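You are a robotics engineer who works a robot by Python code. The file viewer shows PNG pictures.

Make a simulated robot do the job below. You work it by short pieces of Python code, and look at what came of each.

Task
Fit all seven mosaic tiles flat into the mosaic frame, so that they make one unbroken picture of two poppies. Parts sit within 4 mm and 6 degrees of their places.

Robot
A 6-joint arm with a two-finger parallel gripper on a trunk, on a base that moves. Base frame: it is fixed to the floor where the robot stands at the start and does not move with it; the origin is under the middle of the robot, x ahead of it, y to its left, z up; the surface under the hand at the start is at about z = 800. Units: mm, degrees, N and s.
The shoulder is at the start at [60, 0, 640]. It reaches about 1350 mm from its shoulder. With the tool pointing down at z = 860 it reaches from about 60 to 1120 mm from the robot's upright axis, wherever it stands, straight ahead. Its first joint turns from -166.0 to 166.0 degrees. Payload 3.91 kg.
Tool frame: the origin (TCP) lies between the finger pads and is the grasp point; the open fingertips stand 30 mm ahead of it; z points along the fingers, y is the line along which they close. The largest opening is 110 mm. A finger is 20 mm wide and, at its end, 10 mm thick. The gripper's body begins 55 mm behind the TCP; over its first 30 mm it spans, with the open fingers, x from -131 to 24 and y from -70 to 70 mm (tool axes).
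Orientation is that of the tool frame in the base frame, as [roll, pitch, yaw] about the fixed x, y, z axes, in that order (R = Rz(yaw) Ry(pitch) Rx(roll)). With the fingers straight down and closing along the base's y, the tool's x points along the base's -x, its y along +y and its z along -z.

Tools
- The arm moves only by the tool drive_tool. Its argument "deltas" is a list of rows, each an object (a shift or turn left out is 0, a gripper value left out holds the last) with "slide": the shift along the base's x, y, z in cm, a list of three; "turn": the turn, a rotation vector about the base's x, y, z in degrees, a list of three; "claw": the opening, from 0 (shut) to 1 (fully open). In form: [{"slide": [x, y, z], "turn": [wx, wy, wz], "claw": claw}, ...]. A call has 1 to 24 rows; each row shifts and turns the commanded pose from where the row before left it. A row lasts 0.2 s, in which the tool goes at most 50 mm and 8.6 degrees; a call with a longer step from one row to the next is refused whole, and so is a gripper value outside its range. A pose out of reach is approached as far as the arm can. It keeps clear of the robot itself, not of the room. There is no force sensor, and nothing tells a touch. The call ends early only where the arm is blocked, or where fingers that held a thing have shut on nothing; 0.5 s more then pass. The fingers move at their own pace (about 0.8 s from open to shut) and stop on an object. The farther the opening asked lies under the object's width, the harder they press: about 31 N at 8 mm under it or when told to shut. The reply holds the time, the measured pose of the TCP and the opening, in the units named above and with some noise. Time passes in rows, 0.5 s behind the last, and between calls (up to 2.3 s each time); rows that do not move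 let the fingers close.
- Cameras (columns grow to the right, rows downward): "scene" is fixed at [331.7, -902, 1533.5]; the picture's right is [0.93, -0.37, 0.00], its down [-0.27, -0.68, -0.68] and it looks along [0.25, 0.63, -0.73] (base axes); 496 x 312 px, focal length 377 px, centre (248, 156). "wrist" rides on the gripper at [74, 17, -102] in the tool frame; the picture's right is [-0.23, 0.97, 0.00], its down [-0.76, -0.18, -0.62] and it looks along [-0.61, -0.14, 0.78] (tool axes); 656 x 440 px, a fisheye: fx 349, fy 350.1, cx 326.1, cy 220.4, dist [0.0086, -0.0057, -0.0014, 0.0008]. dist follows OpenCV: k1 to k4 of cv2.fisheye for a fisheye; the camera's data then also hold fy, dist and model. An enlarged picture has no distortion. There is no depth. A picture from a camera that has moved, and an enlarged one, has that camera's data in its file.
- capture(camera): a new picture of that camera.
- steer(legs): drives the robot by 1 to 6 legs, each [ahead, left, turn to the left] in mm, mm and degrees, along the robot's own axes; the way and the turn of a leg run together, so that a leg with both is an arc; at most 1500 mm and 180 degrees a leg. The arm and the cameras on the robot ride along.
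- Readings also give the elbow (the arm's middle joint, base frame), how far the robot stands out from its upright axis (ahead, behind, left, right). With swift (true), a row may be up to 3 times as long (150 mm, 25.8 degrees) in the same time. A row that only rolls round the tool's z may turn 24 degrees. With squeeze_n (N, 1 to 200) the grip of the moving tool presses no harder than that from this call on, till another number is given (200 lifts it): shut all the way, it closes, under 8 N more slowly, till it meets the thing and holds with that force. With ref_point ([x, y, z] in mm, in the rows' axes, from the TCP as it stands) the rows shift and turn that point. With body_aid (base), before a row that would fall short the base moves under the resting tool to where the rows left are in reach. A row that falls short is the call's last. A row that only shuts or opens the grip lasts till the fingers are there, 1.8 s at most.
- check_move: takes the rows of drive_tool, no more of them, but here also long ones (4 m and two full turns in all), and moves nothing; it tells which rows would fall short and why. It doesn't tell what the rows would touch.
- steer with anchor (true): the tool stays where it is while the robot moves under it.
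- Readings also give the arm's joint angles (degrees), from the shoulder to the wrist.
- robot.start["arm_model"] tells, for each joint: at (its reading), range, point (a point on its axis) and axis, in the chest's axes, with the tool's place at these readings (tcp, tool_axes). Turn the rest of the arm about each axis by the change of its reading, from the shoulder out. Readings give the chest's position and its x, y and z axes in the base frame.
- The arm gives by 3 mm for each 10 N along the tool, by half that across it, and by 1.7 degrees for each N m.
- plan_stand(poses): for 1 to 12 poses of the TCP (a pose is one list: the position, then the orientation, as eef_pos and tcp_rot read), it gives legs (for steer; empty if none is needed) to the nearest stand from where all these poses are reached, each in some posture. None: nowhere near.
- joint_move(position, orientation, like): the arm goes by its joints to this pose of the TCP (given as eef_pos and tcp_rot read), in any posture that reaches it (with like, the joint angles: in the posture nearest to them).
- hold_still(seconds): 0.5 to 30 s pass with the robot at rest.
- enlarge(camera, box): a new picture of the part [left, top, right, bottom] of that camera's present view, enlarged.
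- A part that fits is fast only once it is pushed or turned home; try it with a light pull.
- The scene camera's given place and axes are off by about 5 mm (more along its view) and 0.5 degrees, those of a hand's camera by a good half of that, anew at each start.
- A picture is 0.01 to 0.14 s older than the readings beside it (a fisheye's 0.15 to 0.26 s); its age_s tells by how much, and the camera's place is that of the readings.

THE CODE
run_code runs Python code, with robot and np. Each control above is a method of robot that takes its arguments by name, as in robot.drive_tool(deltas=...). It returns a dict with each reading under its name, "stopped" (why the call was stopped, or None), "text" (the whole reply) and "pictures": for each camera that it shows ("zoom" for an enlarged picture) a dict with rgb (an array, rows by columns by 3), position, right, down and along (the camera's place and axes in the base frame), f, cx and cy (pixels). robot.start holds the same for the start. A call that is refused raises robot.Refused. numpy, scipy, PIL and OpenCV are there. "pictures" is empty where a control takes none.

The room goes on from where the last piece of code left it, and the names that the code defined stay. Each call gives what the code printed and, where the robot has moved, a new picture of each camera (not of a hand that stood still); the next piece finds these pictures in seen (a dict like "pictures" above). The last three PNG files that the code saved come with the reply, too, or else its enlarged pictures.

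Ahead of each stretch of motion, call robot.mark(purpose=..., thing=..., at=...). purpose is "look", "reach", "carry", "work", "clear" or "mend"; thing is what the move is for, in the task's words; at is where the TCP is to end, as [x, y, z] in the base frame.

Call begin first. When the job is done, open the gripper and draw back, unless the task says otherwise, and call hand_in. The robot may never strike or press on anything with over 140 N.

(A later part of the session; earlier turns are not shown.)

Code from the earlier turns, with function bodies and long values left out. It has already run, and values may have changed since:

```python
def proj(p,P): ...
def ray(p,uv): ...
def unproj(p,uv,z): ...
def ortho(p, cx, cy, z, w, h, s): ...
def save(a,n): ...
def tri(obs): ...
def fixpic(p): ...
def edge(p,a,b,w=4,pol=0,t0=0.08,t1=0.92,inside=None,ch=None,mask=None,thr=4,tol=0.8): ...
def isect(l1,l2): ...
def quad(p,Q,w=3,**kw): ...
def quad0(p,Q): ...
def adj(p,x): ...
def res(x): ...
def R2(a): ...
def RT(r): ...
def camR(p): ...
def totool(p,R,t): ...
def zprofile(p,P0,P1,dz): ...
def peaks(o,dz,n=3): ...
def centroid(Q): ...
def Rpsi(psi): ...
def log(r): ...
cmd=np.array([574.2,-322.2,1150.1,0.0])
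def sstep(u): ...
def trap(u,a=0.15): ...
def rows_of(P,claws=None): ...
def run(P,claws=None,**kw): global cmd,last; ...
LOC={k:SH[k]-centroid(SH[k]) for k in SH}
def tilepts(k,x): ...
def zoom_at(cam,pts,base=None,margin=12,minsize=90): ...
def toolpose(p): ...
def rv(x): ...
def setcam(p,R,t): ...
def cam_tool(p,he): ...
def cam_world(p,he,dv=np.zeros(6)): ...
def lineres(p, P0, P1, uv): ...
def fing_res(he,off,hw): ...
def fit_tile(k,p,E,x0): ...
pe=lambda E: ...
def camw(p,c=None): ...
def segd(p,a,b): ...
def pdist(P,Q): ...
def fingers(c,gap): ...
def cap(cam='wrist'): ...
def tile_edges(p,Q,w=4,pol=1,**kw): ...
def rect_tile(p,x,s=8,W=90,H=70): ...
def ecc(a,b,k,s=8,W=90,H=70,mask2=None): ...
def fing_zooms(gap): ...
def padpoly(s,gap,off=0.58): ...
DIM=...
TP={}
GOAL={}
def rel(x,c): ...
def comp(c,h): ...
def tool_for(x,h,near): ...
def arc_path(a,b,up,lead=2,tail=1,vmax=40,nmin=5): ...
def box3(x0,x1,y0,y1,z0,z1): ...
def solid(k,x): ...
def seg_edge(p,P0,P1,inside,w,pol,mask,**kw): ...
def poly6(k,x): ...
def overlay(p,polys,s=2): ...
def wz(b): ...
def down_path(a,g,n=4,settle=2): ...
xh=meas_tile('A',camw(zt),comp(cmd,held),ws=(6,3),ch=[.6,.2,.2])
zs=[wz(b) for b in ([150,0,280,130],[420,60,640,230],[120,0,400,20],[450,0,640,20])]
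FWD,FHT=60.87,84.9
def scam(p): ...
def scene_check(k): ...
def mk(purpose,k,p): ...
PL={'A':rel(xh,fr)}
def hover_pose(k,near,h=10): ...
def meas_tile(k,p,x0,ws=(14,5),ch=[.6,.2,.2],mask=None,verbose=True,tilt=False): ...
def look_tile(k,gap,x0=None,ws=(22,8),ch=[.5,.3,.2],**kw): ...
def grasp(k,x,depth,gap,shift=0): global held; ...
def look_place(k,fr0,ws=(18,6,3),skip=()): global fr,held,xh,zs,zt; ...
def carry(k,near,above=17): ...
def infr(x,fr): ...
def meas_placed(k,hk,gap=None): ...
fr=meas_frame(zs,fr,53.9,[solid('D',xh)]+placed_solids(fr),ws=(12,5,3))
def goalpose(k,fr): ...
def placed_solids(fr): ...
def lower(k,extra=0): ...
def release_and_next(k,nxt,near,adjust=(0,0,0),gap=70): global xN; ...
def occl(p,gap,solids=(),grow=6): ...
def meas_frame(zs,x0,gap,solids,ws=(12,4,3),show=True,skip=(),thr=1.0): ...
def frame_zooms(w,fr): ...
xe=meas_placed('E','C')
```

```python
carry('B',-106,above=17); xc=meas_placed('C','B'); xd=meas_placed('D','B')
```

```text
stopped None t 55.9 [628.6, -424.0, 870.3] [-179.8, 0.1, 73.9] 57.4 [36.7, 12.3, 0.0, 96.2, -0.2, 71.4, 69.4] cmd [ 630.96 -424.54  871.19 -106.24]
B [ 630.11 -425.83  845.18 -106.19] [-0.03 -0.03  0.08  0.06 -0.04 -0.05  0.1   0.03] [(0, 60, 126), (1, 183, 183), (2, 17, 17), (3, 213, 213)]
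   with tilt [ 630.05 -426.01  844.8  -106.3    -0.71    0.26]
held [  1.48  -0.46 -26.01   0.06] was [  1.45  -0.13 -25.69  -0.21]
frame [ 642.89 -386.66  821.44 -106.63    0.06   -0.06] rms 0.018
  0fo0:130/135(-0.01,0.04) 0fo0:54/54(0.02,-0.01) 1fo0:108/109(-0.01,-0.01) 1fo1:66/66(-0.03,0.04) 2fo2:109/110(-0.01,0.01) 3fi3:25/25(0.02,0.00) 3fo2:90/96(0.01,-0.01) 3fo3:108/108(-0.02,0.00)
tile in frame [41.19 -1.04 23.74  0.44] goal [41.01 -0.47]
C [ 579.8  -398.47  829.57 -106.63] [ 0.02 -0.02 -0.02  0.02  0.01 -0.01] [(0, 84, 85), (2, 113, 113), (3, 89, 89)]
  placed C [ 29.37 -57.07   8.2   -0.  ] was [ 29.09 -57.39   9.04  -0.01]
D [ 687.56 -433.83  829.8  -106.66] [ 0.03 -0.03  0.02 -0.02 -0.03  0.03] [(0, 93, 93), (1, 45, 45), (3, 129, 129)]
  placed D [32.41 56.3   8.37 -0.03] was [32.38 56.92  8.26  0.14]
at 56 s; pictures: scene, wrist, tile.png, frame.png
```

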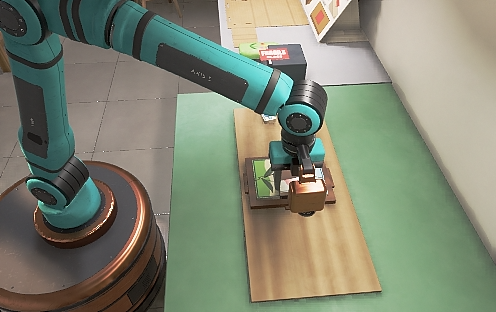

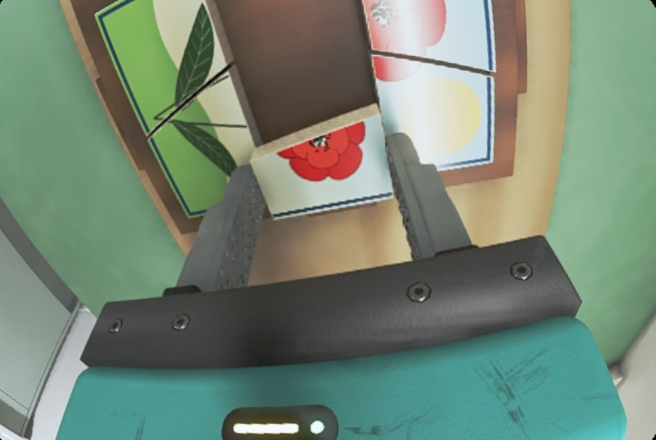

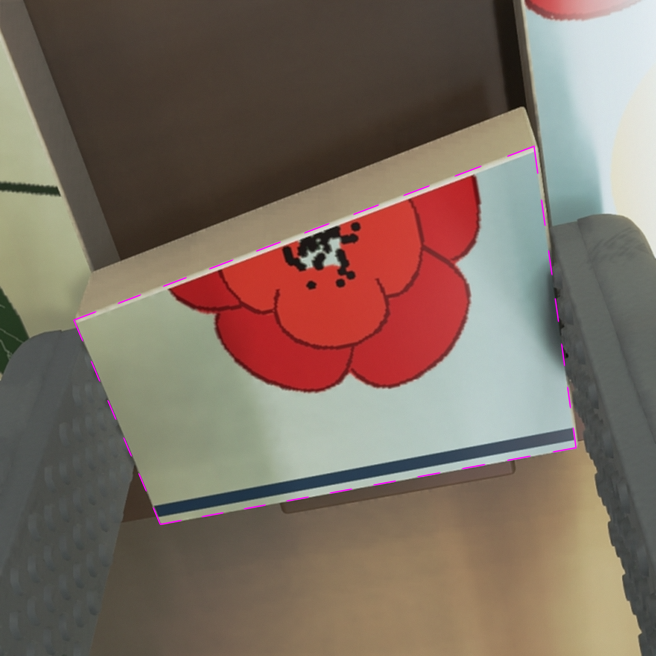

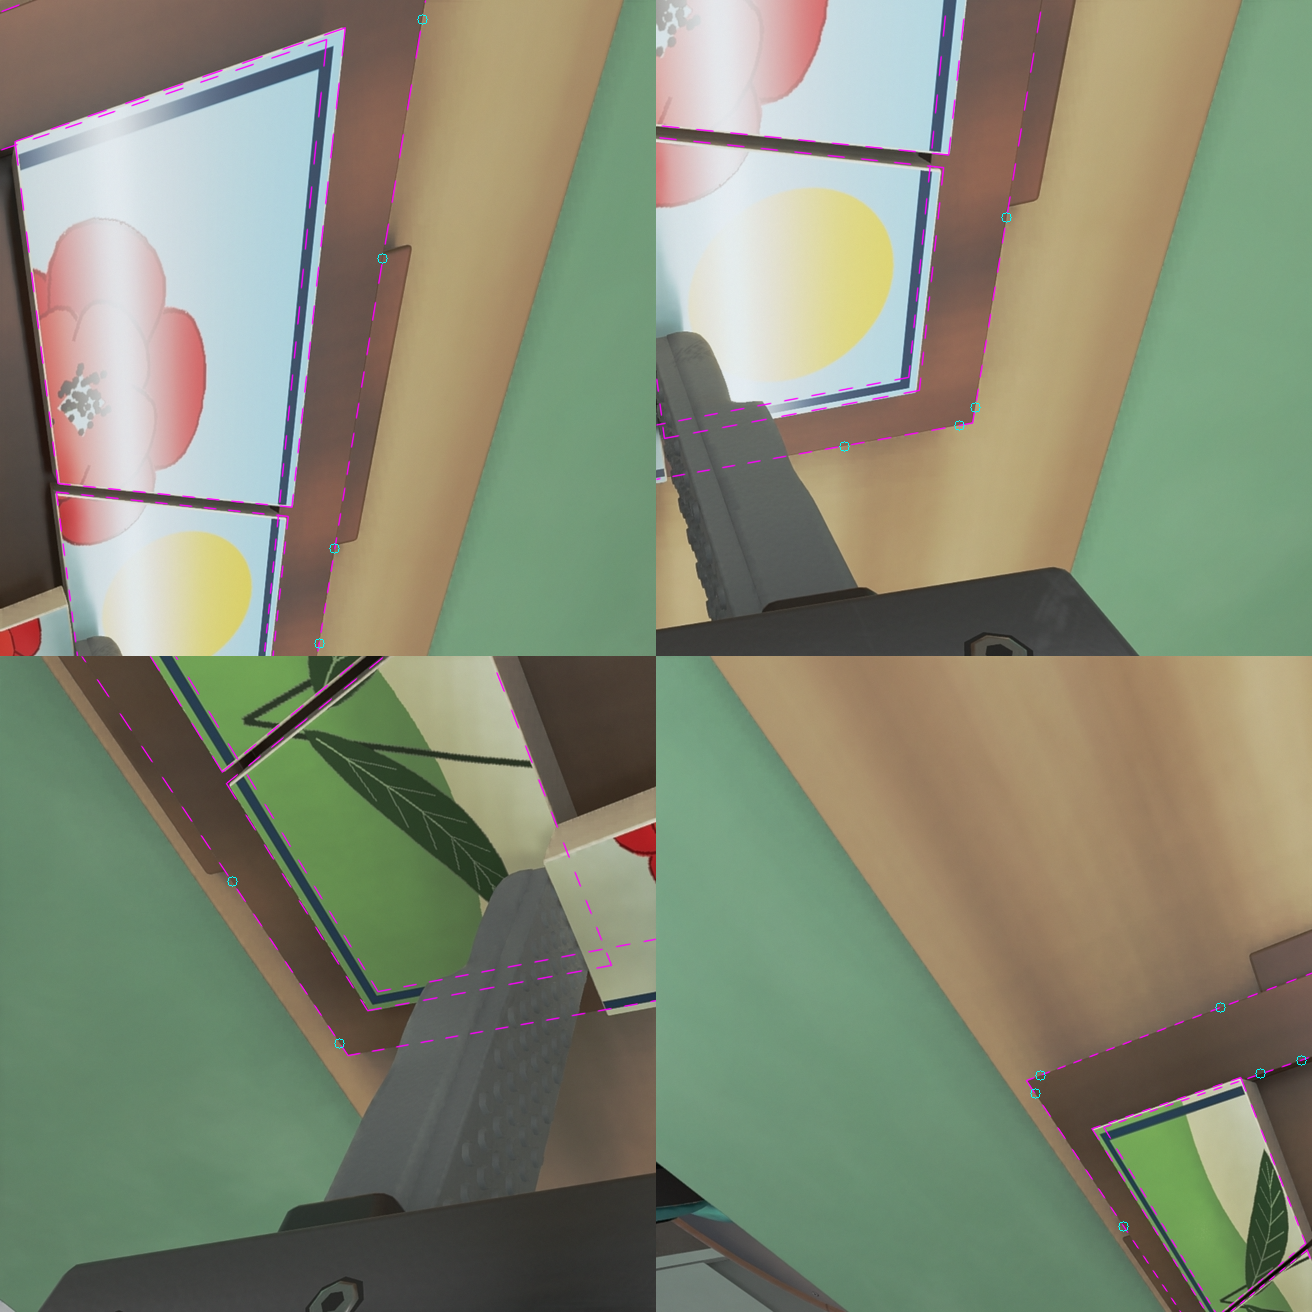

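```python
PL['C']=infr(xc,fr); PL['D']=infr(xd,fr)
GOAL['B']=np.array([41.0,-0.75])
lower('B',extra=4.9); xc=meas_placed('C','B'); xd=meas_placed('D','B')
```

```text
delta [  0.34   0.09 -10.89  -0.41]
stopped None t 57.2 [628.1, -423.3, 860.3] [-179.7, 0.1, 73.5] 57.3 [36.6, 12.6, 0.0, 97.0, -0.1, 70.4, 69.9] cmd [ 631.3  -424.45  860.3  -106.66]
B [ 630.71 -425.61  834.54 -106.74] [ 0.12 -0.26  0.    0.09  0.   -0.05  0.02  0.06] [(0, 56, 126), (1, 183, 183), (2, 15, 17), (3, 213, 213)]
   with tilt [ 630.51 -426.34  833.05 -107.52   -1.14    1.87]
held [  1.28  -0.24 -25.76  -0.08] was [  1.48  -0.46 -26.01   0.06]
frame [ 642.6  -387.28  820.72 -106.54    0.08   -0.12] rms 0.022
  0fo0:134/139(-0.01,0.04) 0fo0:48/48(0.03,0.01) 1fo0:111/111(-0.01,-0.01) 1fo1:68/68(-0.03,0.03) 2fo1:21/21(-0.01,-0.04) 2fo2:109/110(0.01,0.02) 3fi3:30/30(0.01,0.00) 3fo2:96/102(0.01,-0.01) 3fo3:114/114(-0.03,-0.02)
tile in frame [40.13 -0.49 13.82 -0.2 ] goal [41.   -0.75]
in frame [40.13 -0.49 13.9  -0.2 ]
C [ 579.52 -399.19  828.74 -106.55] [ 0.01 -0.01 -0.01  0.01  0.   -0.  ] [(0, 83, 85), (2, 116, 116), (3, 94, 94)]
  placed C [ 29.37 -57.07   8.17  -0.01] was [ 29.37 -57.07   8.2   -0.  ]
D [ 687.37 -434.4   829.06 -106.6 ] [ 0.03 -0.03  0.02 -0.02 -0.03  0.03] [(0, 96, 96), (1, 46, 46), (3, 129, 129)]
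  placed D [32.42 56.33  8.31 -0.05] was [32.41 56.3   8.37 -0.03]
at 57 s; pictures: scene, wrist, tile.png, frame.png
```

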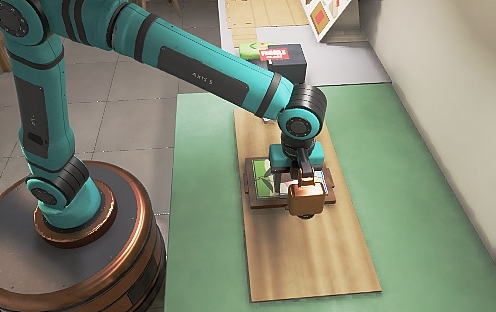

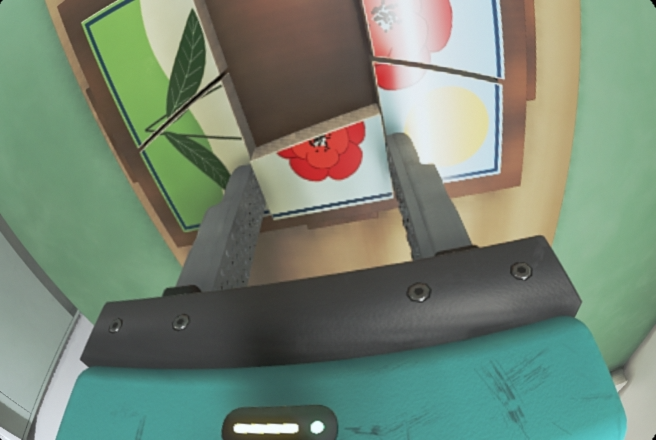

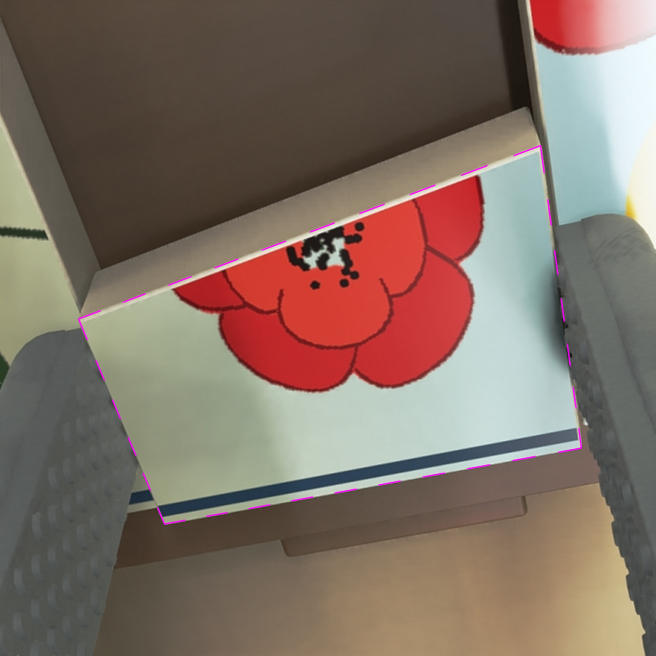

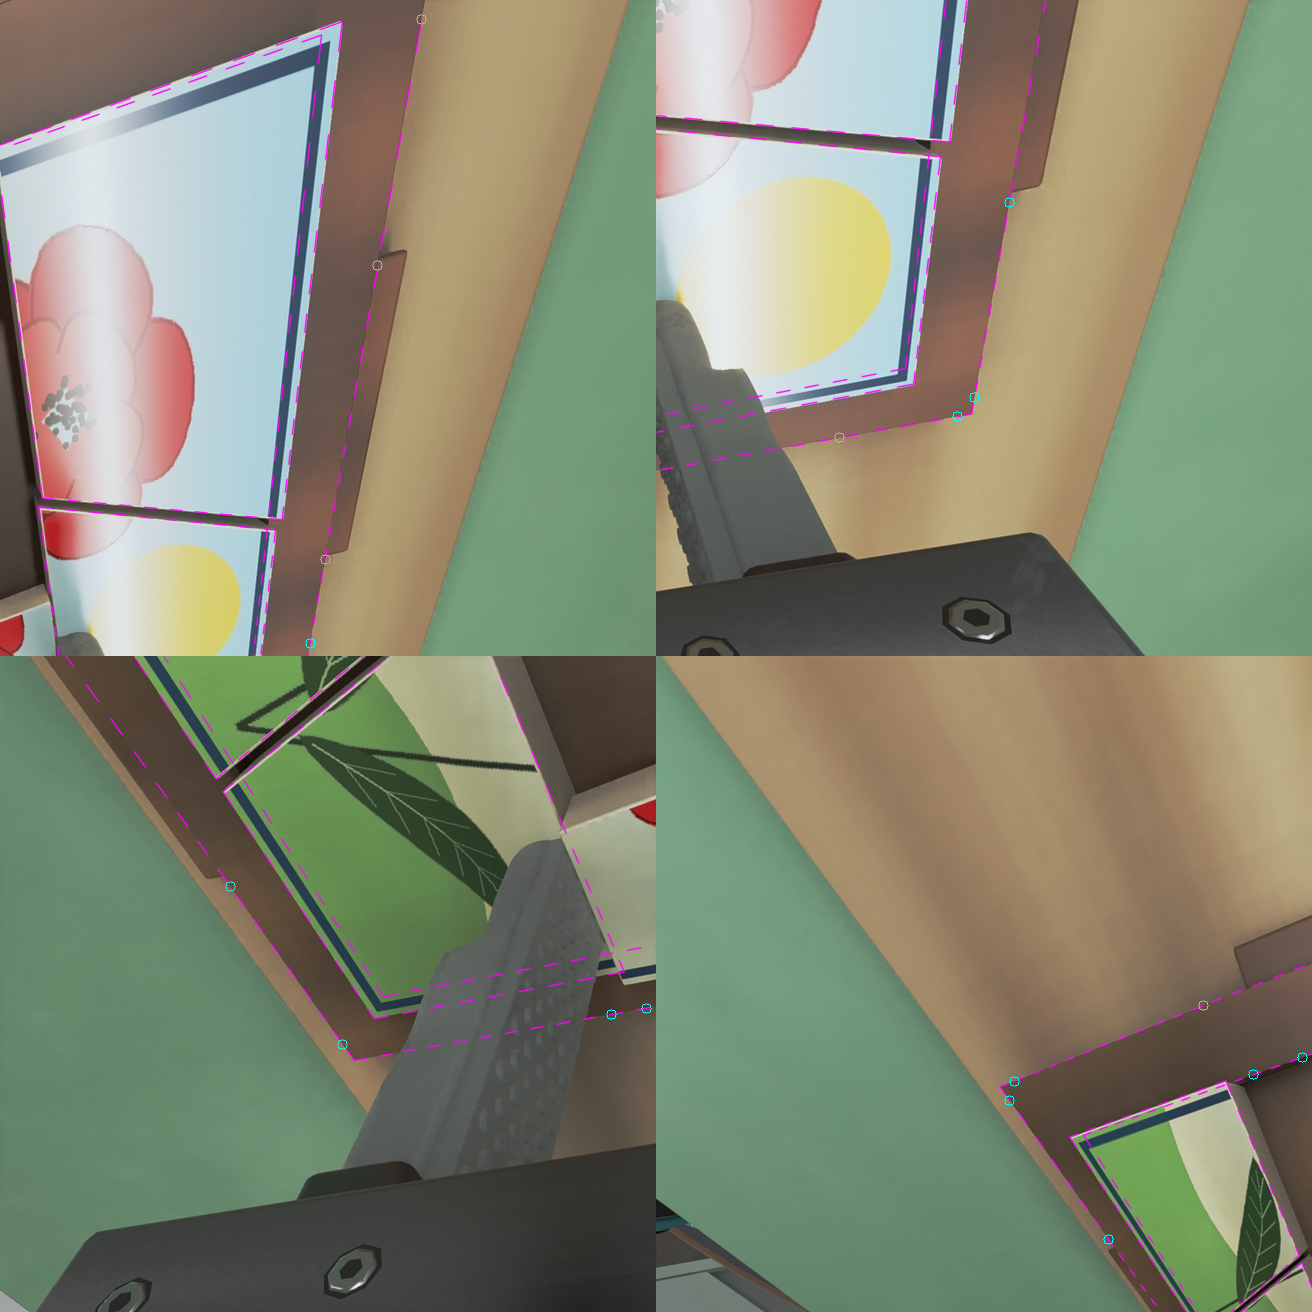

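```python
def nudge(k,d,dpsi=0):
    g=cmd+np.r_[R2(fr[3])@np.array(d[:2],float),d[2],dpsi]; mk('carry',k,g)
    run([g,g,g]); look_place(k,fr,ws=(8,4,3)); print('in frame',infr(xh,fr))
nudge('B',(0.9,-0.1,-1.0))
```

```text
stopped None t 57.9 [628.1, -423.5, 860.2] [-179.8, 0.0, 73.6] 57.3 [36.7, 12.6, 0.0, 97.0, -0.1, 70.4, 69.8] cmd [ 630.95 -425.28  859.3  -106.66]
B [ 630.38 -426.44  833.56 -106.77] [ 0.12 -0.24  0.    0.08  0.02 -0.07  0.01  0.06] [(0, 58, 125), (1, 182, 182), (2, 16, 18), (3, 212, 212)]
   with tilt [ 630.21 -427.11  832.2  -107.49   -1.06    1.74]
held [  1.28  -0.21 -25.73  -0.12] was [  1.28  -0.24 -25.76  -0.08]
frame [ 642.3  -387.93  820.1  -106.6     0.09   -0.09] rms 0.02
  0fo0:134/138(-0.01,0.04) 0fo0:48/48(0.02,0.00) 1fo0:110/111(-0.01,-0.01) 1fo1:67/67(-0.04,0.04) 2fo1:21/21(-0.02,-0.03) 2fo2:110/110(0.01,0.02) 3fi3:30/30(0.00,-0.00) 3fo2:97/103(0.01,-0.01) 3fo3:115/115(-0.02,-0.02)
tile in frame [40.31 -0.42 13.47 -0.17] goal [41.   -0.75]
in frame [40.31 -0.42 13.54 -0.17]
at 58 s; pictures: scene, wrist, tile.png, frame.png
```

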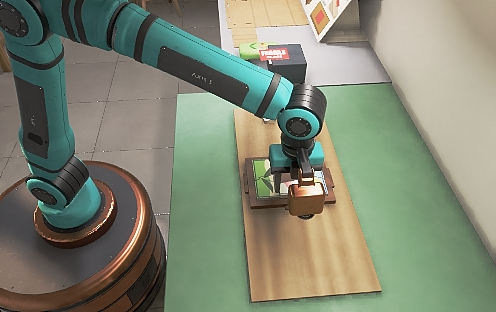

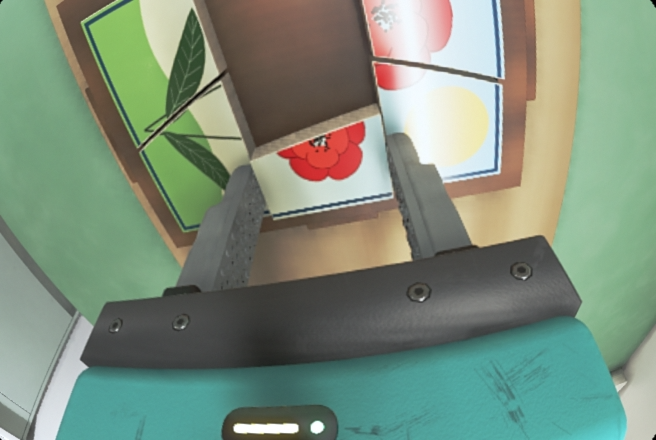

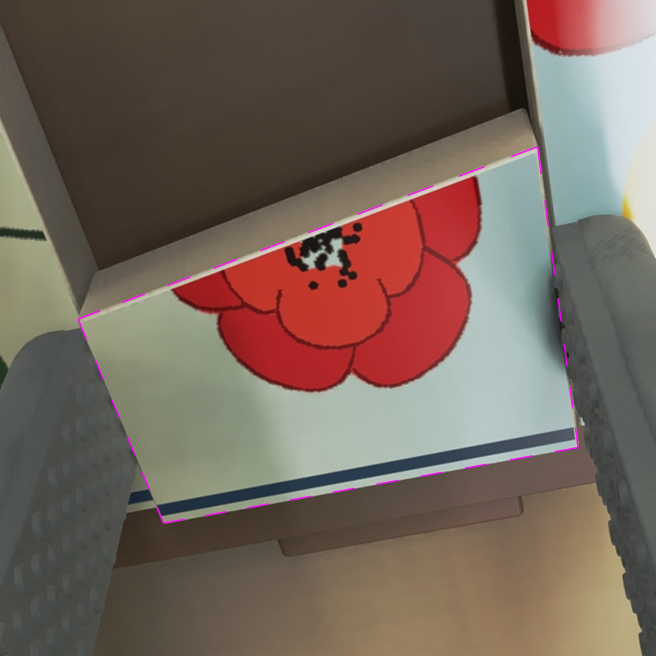

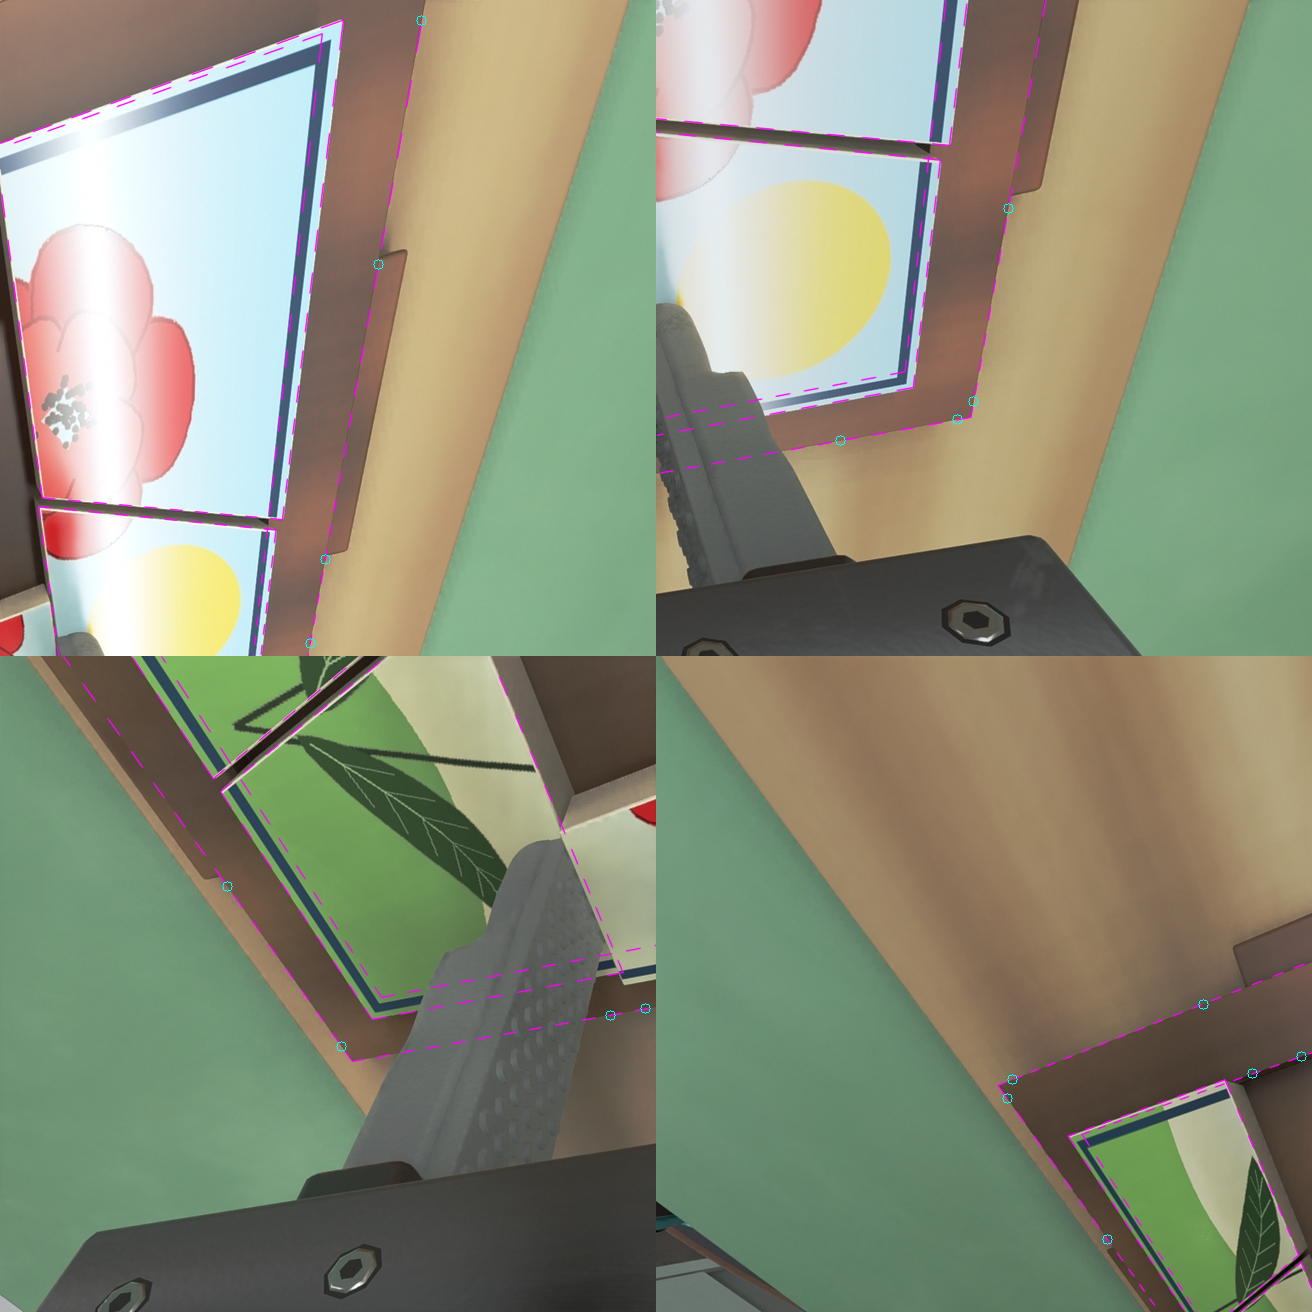

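```python
def let_go(k,gap=64):
    global fr,zs,xh
    mk('clear',k,cmd); run([cmd.copy()],[gap/110])
    w=cap(); zs=frame_zooms(w,fr); PL[k]=infr(xh,fr)
    fr=meas_frame(zs,fr,gap,placed_solids(fr),ws=(8,4,3))
    xh,_=look_tile(k,gap,x0=comp(fr,np.r_[PL[k][:2],8.3,PL[k][3]]),ws=(6,),tilt=True)
    print('before',PL[k],'after',infr(xh,fr)); PL[k]=infr(xh,fr)
let_go('B')
```

```text
stopped None t 58.5 [628.6, -424.4, 859.8] [-179.8, 0.1, 73.1] 64.1 [36.7, 12.6, 0.0, 97.0, 0.0, 70.4, 70.2] cmd [ 630.95 -425.28  859.3  -106.66]
frame [ 642.46 -387.38  820.09 -106.26    0.01   -0.28] rms 0.025
  0fo0:130/134(-0.01,0.03) 0fo0:51/51(0.02,0.00) 1fo0:112/113(-0.01,-0.01) 1fo1:61/61(-0.01,0.01) 2fo1:30/30(-0.01,-0.04) 2fo2:99/100(0.00,0.02) 3fi3:34/34(0.01,0.00) 3fo2:97/103(0.01,-0.00) 3fo3:115/115(-0.03,-0.02)
B [ 630.67 -425.99  827.95 -106.56] [ 0.03 -0.12  0.08  0.08 -0.06 -0.03  0.06  0.08] [(0, 93, 126), (1, 181, 181), (2, 88, 88), (3, 210, 210)]
   with tilt [ 630.62 -426.08  827.75 -106.58   -0.53    0.17]
before [40.31 -0.42 13.54 -0.17] after [40.37 -0.51  7.92 -0.3 ]
at 59 s; pictures: scene, wrist, frame.png, tile.png
```

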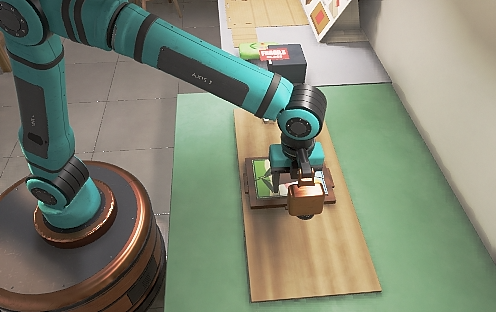

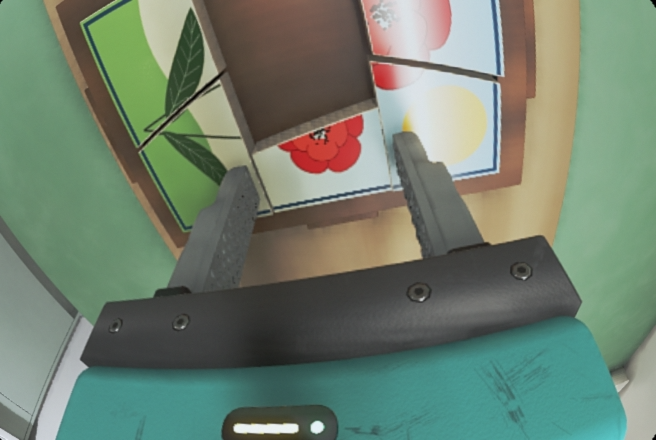

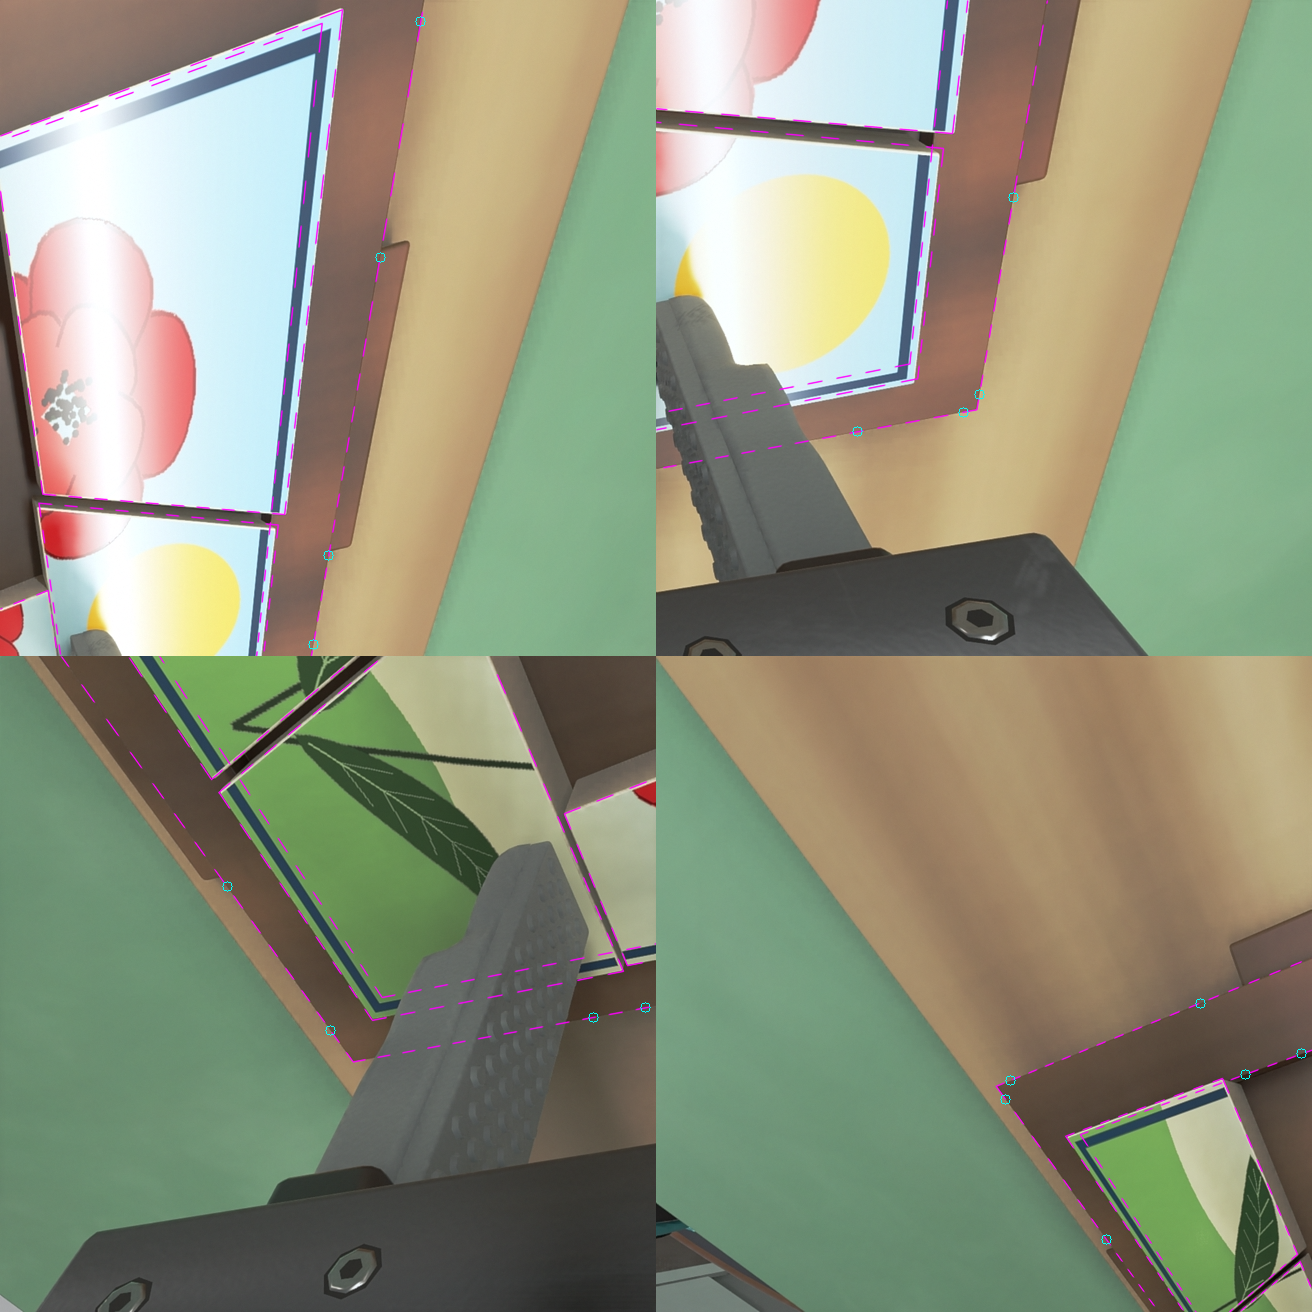

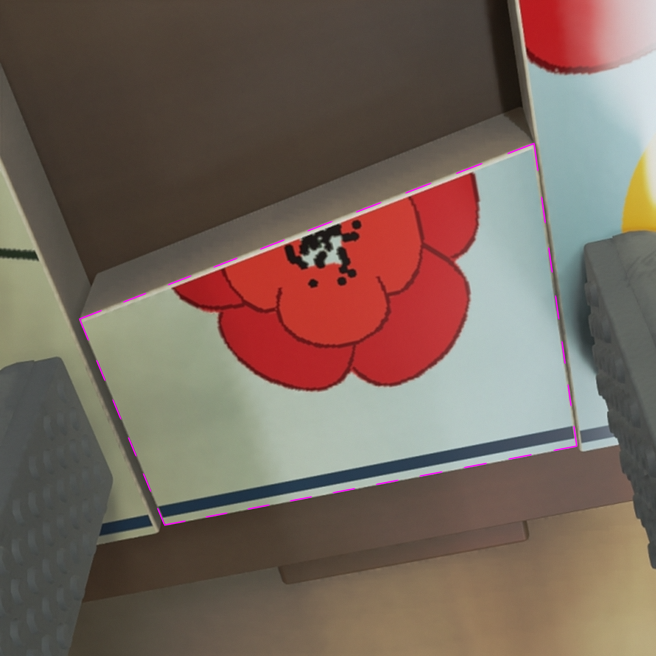

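```python
for k in 'DCA': PL[k]=infr(meas_placed(k,None,64),fr)
def go_next(nxt,near,gap=73):
    global xN
    assert scene_check(nxt)
    h=hover_pose(nxt,near); mk('reach',nxt,h-[0,0,13,0])
    P=np.vstack([arc_path(cmd,h,26),h,h]); r=run(P,[None,None]+[gap/110]*(len(P)-2))
    xN,z=look_tile(nxt,gap,tilt=True); print('expected',TP[nxt]); return z
zF=go_next('F',0)
```

```text
D [ 686.54 -434.48  828.67 -106.32] [ 0.03 -0.03  0.02 -0.02 -0.03  0.03] [(0, 96, 96), (1, 33, 33), (3, 128, 128)]
  placed D [32.86 55.51  8.37 -0.05] was [32.41 56.3   8.37 -0.03]
C [ 579.3  -399.6   827.73 -106.29] [ 0.   -0.02  0.02  0.   -0.04  0.01  0.01  0.01] [(0, 158, 158), (1, 6, 6), (2, 116, 116), (3, 92, 93)]
  placed C [ 29.42 -57.21   7.95  -0.03] was [ 29.37 -57.07   8.2   -0.  ]
A [ 705.29 -376.61  828.78 -105.98] [ 0.01  0.01  0.02 -0.04  0.01  0.02 -0.03  0.01] [(0, 223, 223), (1, 105, 105), (2, 123, 123), (3, 160, 160)]
  placed A [-27.94  57.3    8.39   0.28] was [-27.92  57.39   8.     0.15]
F scene [(2, 11, 29, array([0.34, 0.21])), (3, 6, 38, array([0.18, 0.29]))]
Traceback (most recent call last):
  File "code43", line 9, in <module>
    zF=go_next('F',0)
  File "code43", line 5, in go_next
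    assert scene_check(nxt)
           ~~~~~~~~~~~^^^^^
AssertionError
at 59 s; pictures: 223_zoom.png
```

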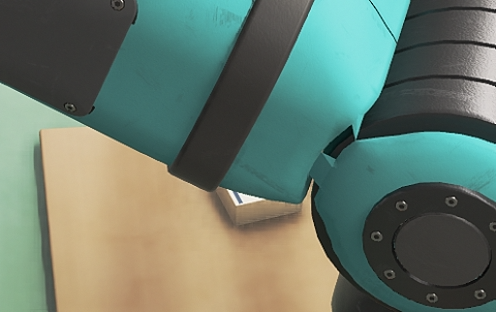

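```python
r=robot.hold_still(seconds=0.5); print(r['eef_pos'],r['tcp_rot'])
w=cap(); zs=frame_zooms(w,fr); fr=meas_frame(zs,fr,64,placed_solids(fr),ws=(8,4,3))
for k in 'DCA': PL[k]=infr(meas_placed(k,None,64),fr)
xh,_=look_tile('B',64,x0=xh,ws=(6,),tilt=True); print(infr(xh,fr))
save(wz([200,0,420,160])['rgb'],'s1.png')
```

```text
[628.6, -424.4, 859.8] [-179.8, 0.1, 73.1]
frame [ 642.34 -387.38  820.1  -106.15   -0.01   -0.28] rms 0.024
  0fo0:129/132(-0.01,0.03) 0fo0:51/51(0.01,-0.01) 1fo0:112/112(0.01,0.00) 1fo1:59/59(-0.01,0.02) 2fo1:30/30(-0.01,-0.05) 2fo2:99/99(0.01,0.02) 3fi3:33/33(0.00,0.00) 3fo2:97/103(0.01,-0.01) 3fo3:115/115(-0.02,-0.02)
D [ 686.59 -434.47  828.71 -106.25] [ 0.02 -0.02  0.02 -0.02 -0.02  0.02] [(0, 96, 96), (1, 33, 33), (3, 125, 125)]
  placed D [32.93 55.6   8.38 -0.1 ] was [32.86 55.51  8.37 -0.05]
C [ 579.21 -399.72  827.75 -106.19] [ 0.   -0.02  0.01  0.01 -0.04  0.01  0.01  0.01] [(0, 158, 158), (1, 7, 7), (2, 115, 115), (3, 93, 93)]
  placed C [ 29.41 -57.2    7.96  -0.04] was [ 29.42 -57.21   7.95  -0.03]
A [ 705.14 -376.48  828.79 -105.87] [ 0.01  0.01  0.02 -0.04  0.    0.02 -0.03  0.01] [(0, 225, 225), (1, 106, 106), (2, 132, 132), (3, 162, 162)]
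  placed A [-27.93  57.3    8.38   0.28] was [-27.94  57.3    8.39   0.28]
B [ 630.71 -425.94  828.13 -106.41] [-0.02 -0.03  0.08  0.05 -0.05 -0.03  0.06  0.05] [(0, 90, 126), (1, 181, 181), (2, 88, 88), (3, 210, 210)]
   with tilt [ 630.68 -425.97  828.04 -106.37   -0.43   -0.03]
[40.27 -0.45  8.08 -0.26]
at 59 s; pictures: scene, wrist, frame.png, tile.png, s1.png
```

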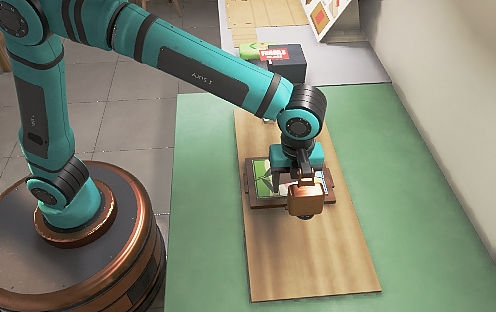

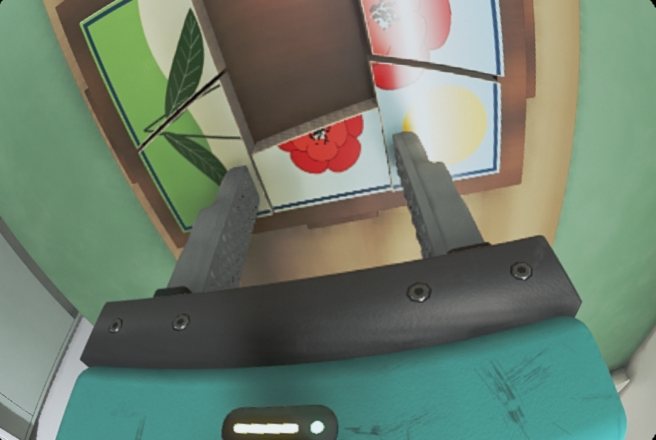

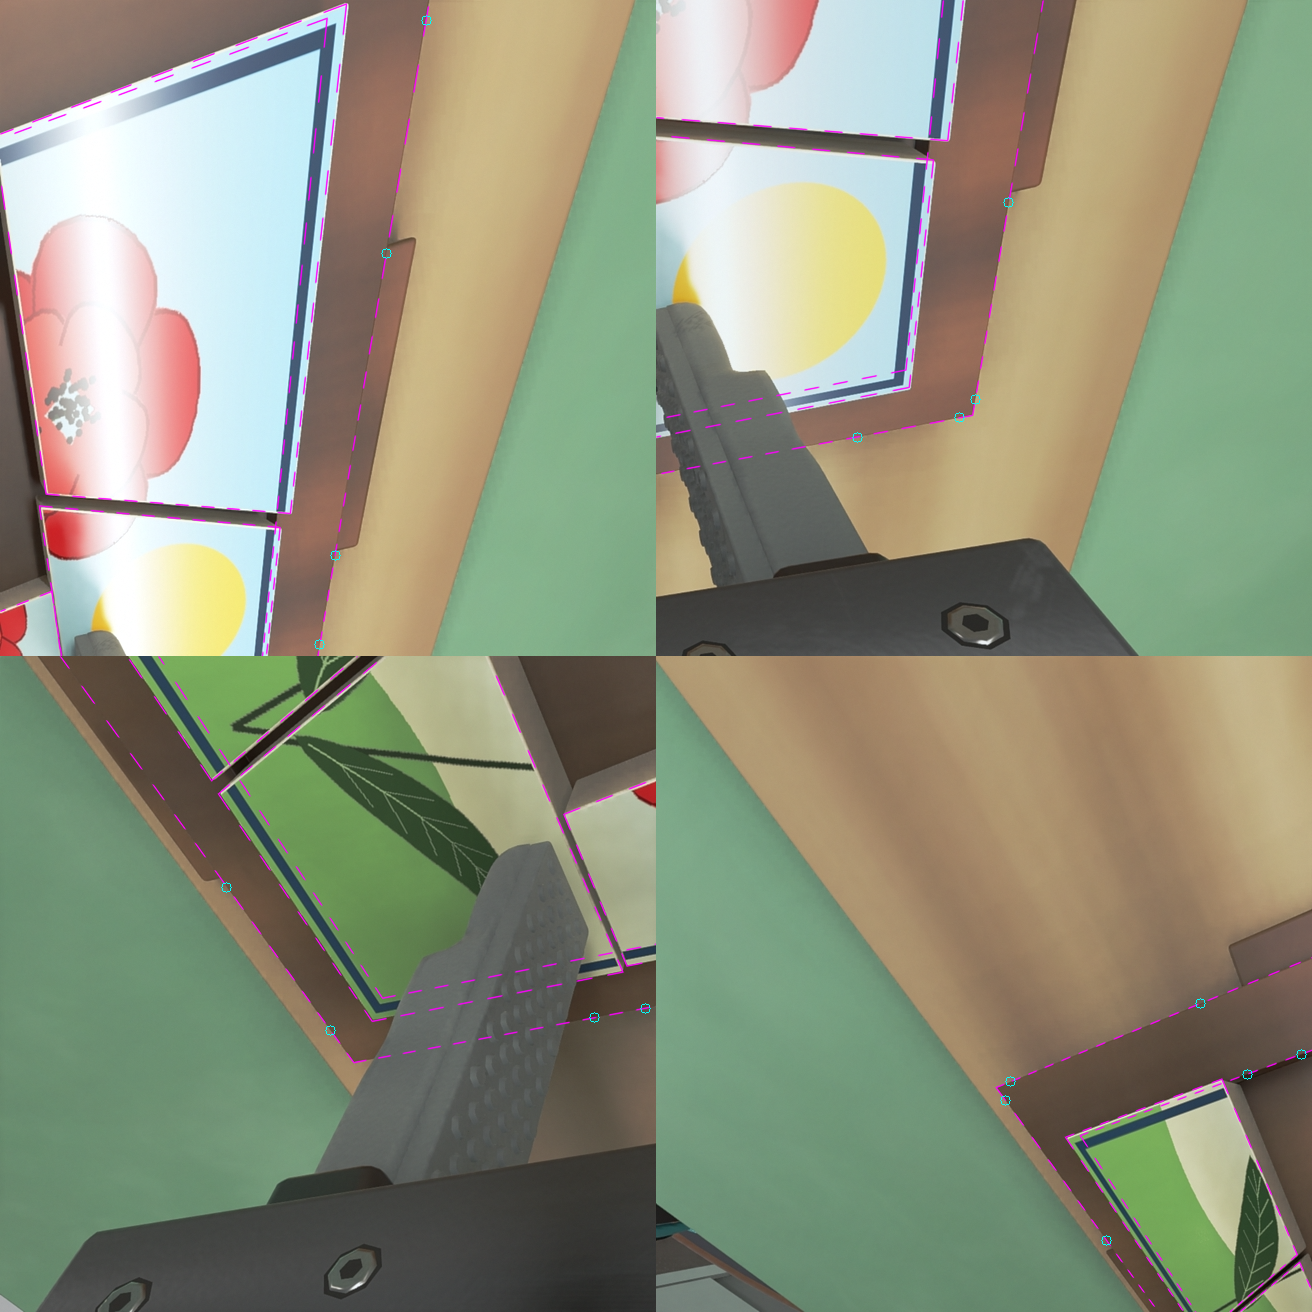

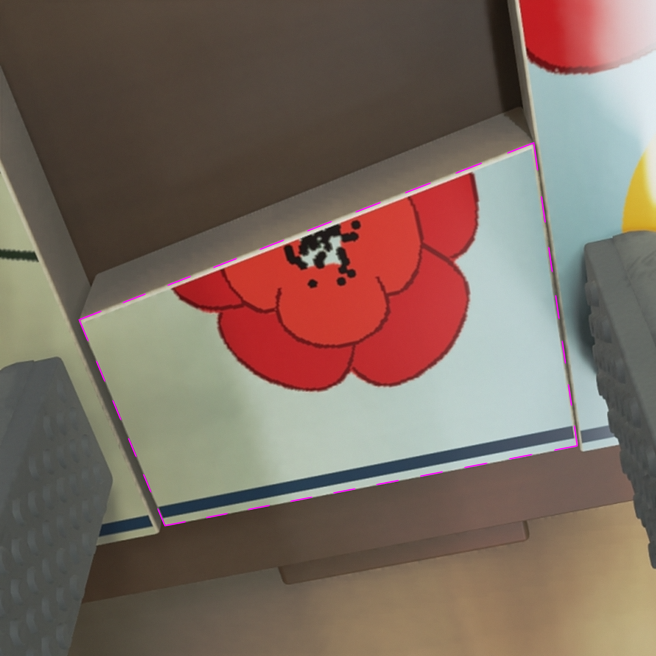

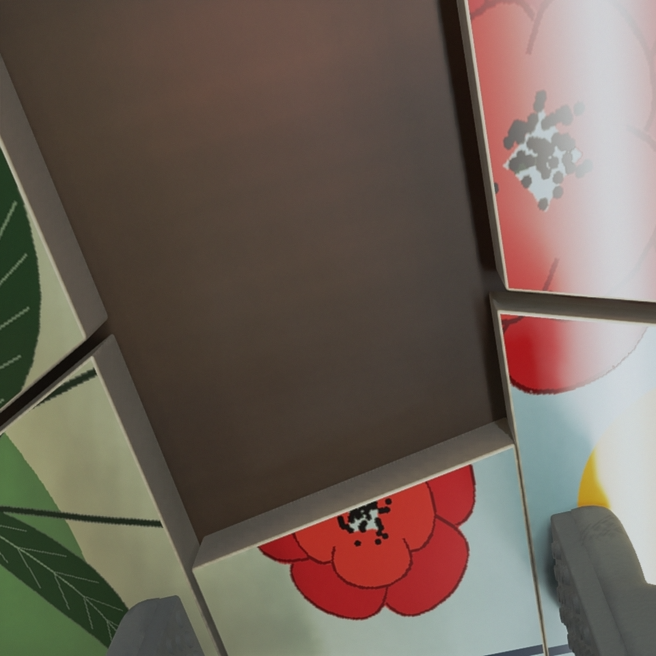

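```python
def go_next(nxt,near,gap=73):
    global xN
    print('scene ok',scene_check(nxt))
    h=hover_pose(nxt,near); mk('reach',nxt,h-[0,0,13,0])
    P=np.vstack([arc_path(cmd,h,26),h,h]); r=run(P,[None,None]+[gap/110]*(len(P)-2))
    xN,z=look_tile(nxt,gap,tilt=True); print('expected',TP[nxt]); return z
zG=go_next('G',-106)
```

```text
G scene [(2, 6, 32, array([-1.4 ,  1.39])), (3, 8, 55, array([ 0.7 , -1.58]))]
scene ok False
stopped None t 62.3 [802.1, -175.8, 859.9] [-180.0, 0.1, 73.0] 73.2 [13.3, 17.6, 0.0, 90.1, -0.1, 72.0, 93.6] cmd [ 804.27 -177.19  861.   -106.9 ]
G [ 805.62 -175.05  820.86   73.24] [ 0.02 -0.02  0.   -0.   -0.    0.   -0.44  0.42] [(0, 78, 81), (1, 207, 207), (2, 155, 156), (3, 14, 182)]
   with tilt [ 805.65 -175.12  820.68   73.16    0.15    0.64]
expected [ 804.27 -177.19  821.     73.1 ]
at 62 s; pictures: scene, wrist, tile.png
```

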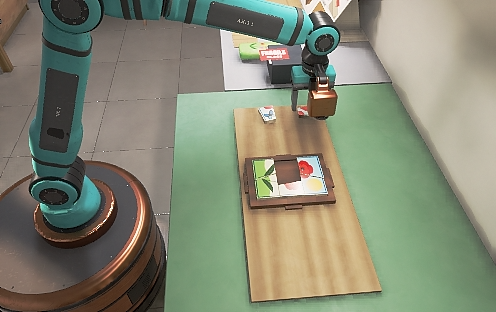

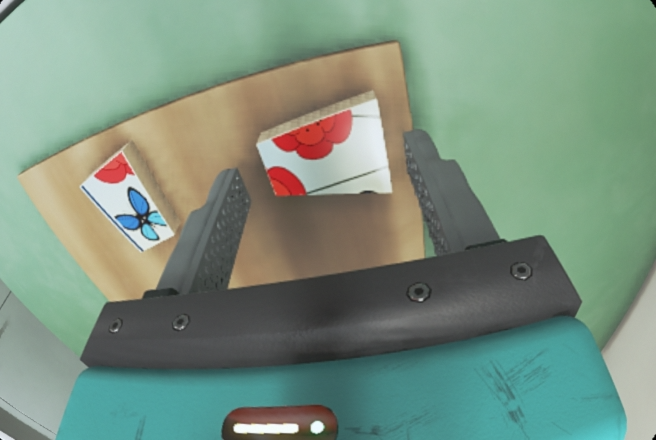

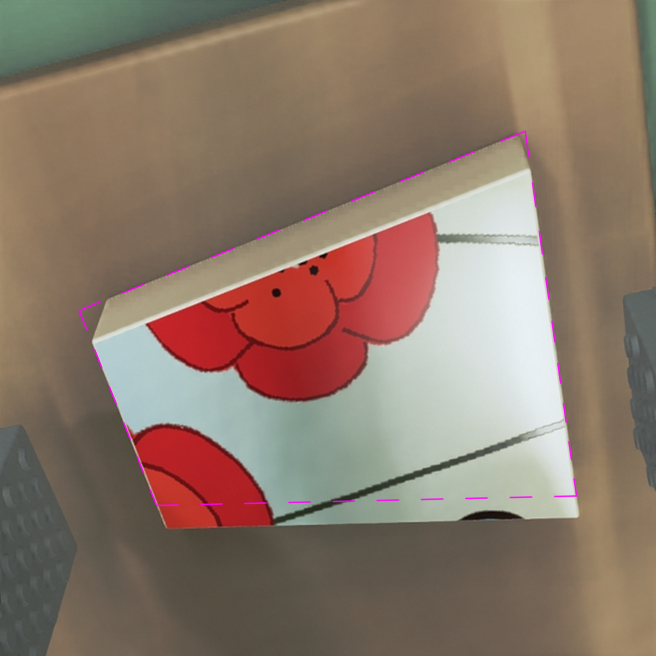

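```python
p=camw(zG)
Q,E=quad(p,[(92,341),(529,169),(579,517),(167,528)],w=3,ch=[.7,.2,.1]); print([(e[2],e[3]) for e in E])
W_=unproj(p,Q,820.86)[:,:2]; d=(W_[1]-W_[0])+(W_[2]-W_[3]); a=np.degrees(np.arctan2(d[1],d[0])); S=(W_-W_[0])@R2(a); print(a,S)
DIM['G']=(0,S[1,0],S[2,0],S[3,0],57.85)
a_,b_,c_,d_,h_=DIM['G']; Q=np.array([(a_,h_/2),(b_,h_/2),(c_,-h_/2),(d_,-h_/2)]); Q[:,0]-=centroid(Q)[0]; LOC['G']=Q
xN,_=look_tile('G',73,x0=np.r_[W_[0]-R2(a)@Q[0],820.86,a],ws=(4,),ch=[.7,.2,.1],tilt=True)
xF,_=look_tile('F',73,ws=(10,5),tilt=True); print(TP['F'])
uB=PL['B'][0]+LOC['B'][0,0]-LOC['G'][1,0]; uF=-FWD+44.9-LOC['G'][0,0]; print('G touches B at',uB,'F at rim touches G at',uF)
```

```text
[(198, 198), (148, 148), (139, 174), (85, 85)]
-18.06457511619829 [[  0.     0.  ]
 [ 57.62  10.2 ]
 [ 58.77 -40.37]
 [  0.66 -30.17]]
G [ 800.56 -191.79  821.19  -18.05] [ 0.35 -0.35 -0.05  0.05 -0.12  0.11] [(0, 18, 199), (1, 122, 159), (3, 88, 154)]
   with tilt [ 800.59 -191.21  822.59  -17.85   -0.14   -4.14]
F [ 694.92 -144.89  823.55   -2.46] [ 0.05 -0.01 -0.08 -0.02  0.05  0.01 -0.03 -0.09] [(0, 81, 105), (1, 172, 172), (2, 51, 51), (3, 173, 173)]
   with tilt [ 695.14 -144.85  823.77   -2.51   -0.     -0.33]
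[ 691.98 -144.18  821.     -2.64]
G touches B at -11.053326828990993 F at rim touches G at 13.292425572611421
at 62 s; pictures: tile.png
```

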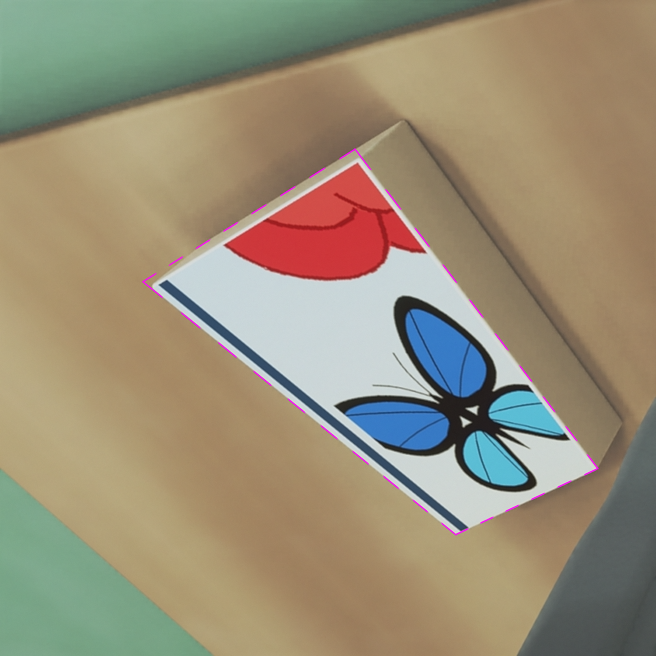

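```python
Q,E=quad(p,[(167,528),(92,341),(529,169),(579,517)],w=3,ch=[.7,.2,.1])
W_=unproj(p,Q,820.86)[:,:2]; d=(W_[1]-W_[0])+(W_[2]-W_[3]); a=np.degrees(np.arctan2(d[1],d[0])); S=(W_-W_[0])@R2(a); print(a,S)
DIM['G']=(0,S[1,0],S[2,0],S[3,0],57.85)
a_,b_,c_,d_,h_=DIM['G']; Q=np.array([(a_,h_/2),(b_,h_/2),(c_,-h_/2),(d_,-h_/2)]); Q[:,0]-=centroid(Q)[0]; LOC['G']=Q
xN,_=look_tile('G',73,x0=np.r_[W_[0]-R2(a)@Q[0],820.86,a],ws=(4,),ch=[.7,.2,.1],tilt=True)
uB=PL['B'][0]+LOC['B'][0,0]-LOC['G'][1,0]; uF=-FWD+44.9-LOC['G'][0,0]; print('G touches B at',uB,'F at rim touches G at',uF)
```

```text
73.21761048055053 [[  0.     0.  ]
 [ 30.18  -0.02]
 [ 39.09 -57.85]
 [-11.5  -57.87]]
G [ 804.45 -178.94  820.87   73.22] [ 0.01 -0.01  0.    0.   -0.01  0.01  0.01 -0.  ] [(0, 79, 79), (1, 206, 206), (2, 151, 151), (3, 145, 180)]
   with tilt [ 804.45 -178.94  820.86   73.22   -0.03    0.  ]
G touches B at 1.5136075256328656 F at rim touches G at -1.583305641910334
at 62 s; pictures: tile.png
```

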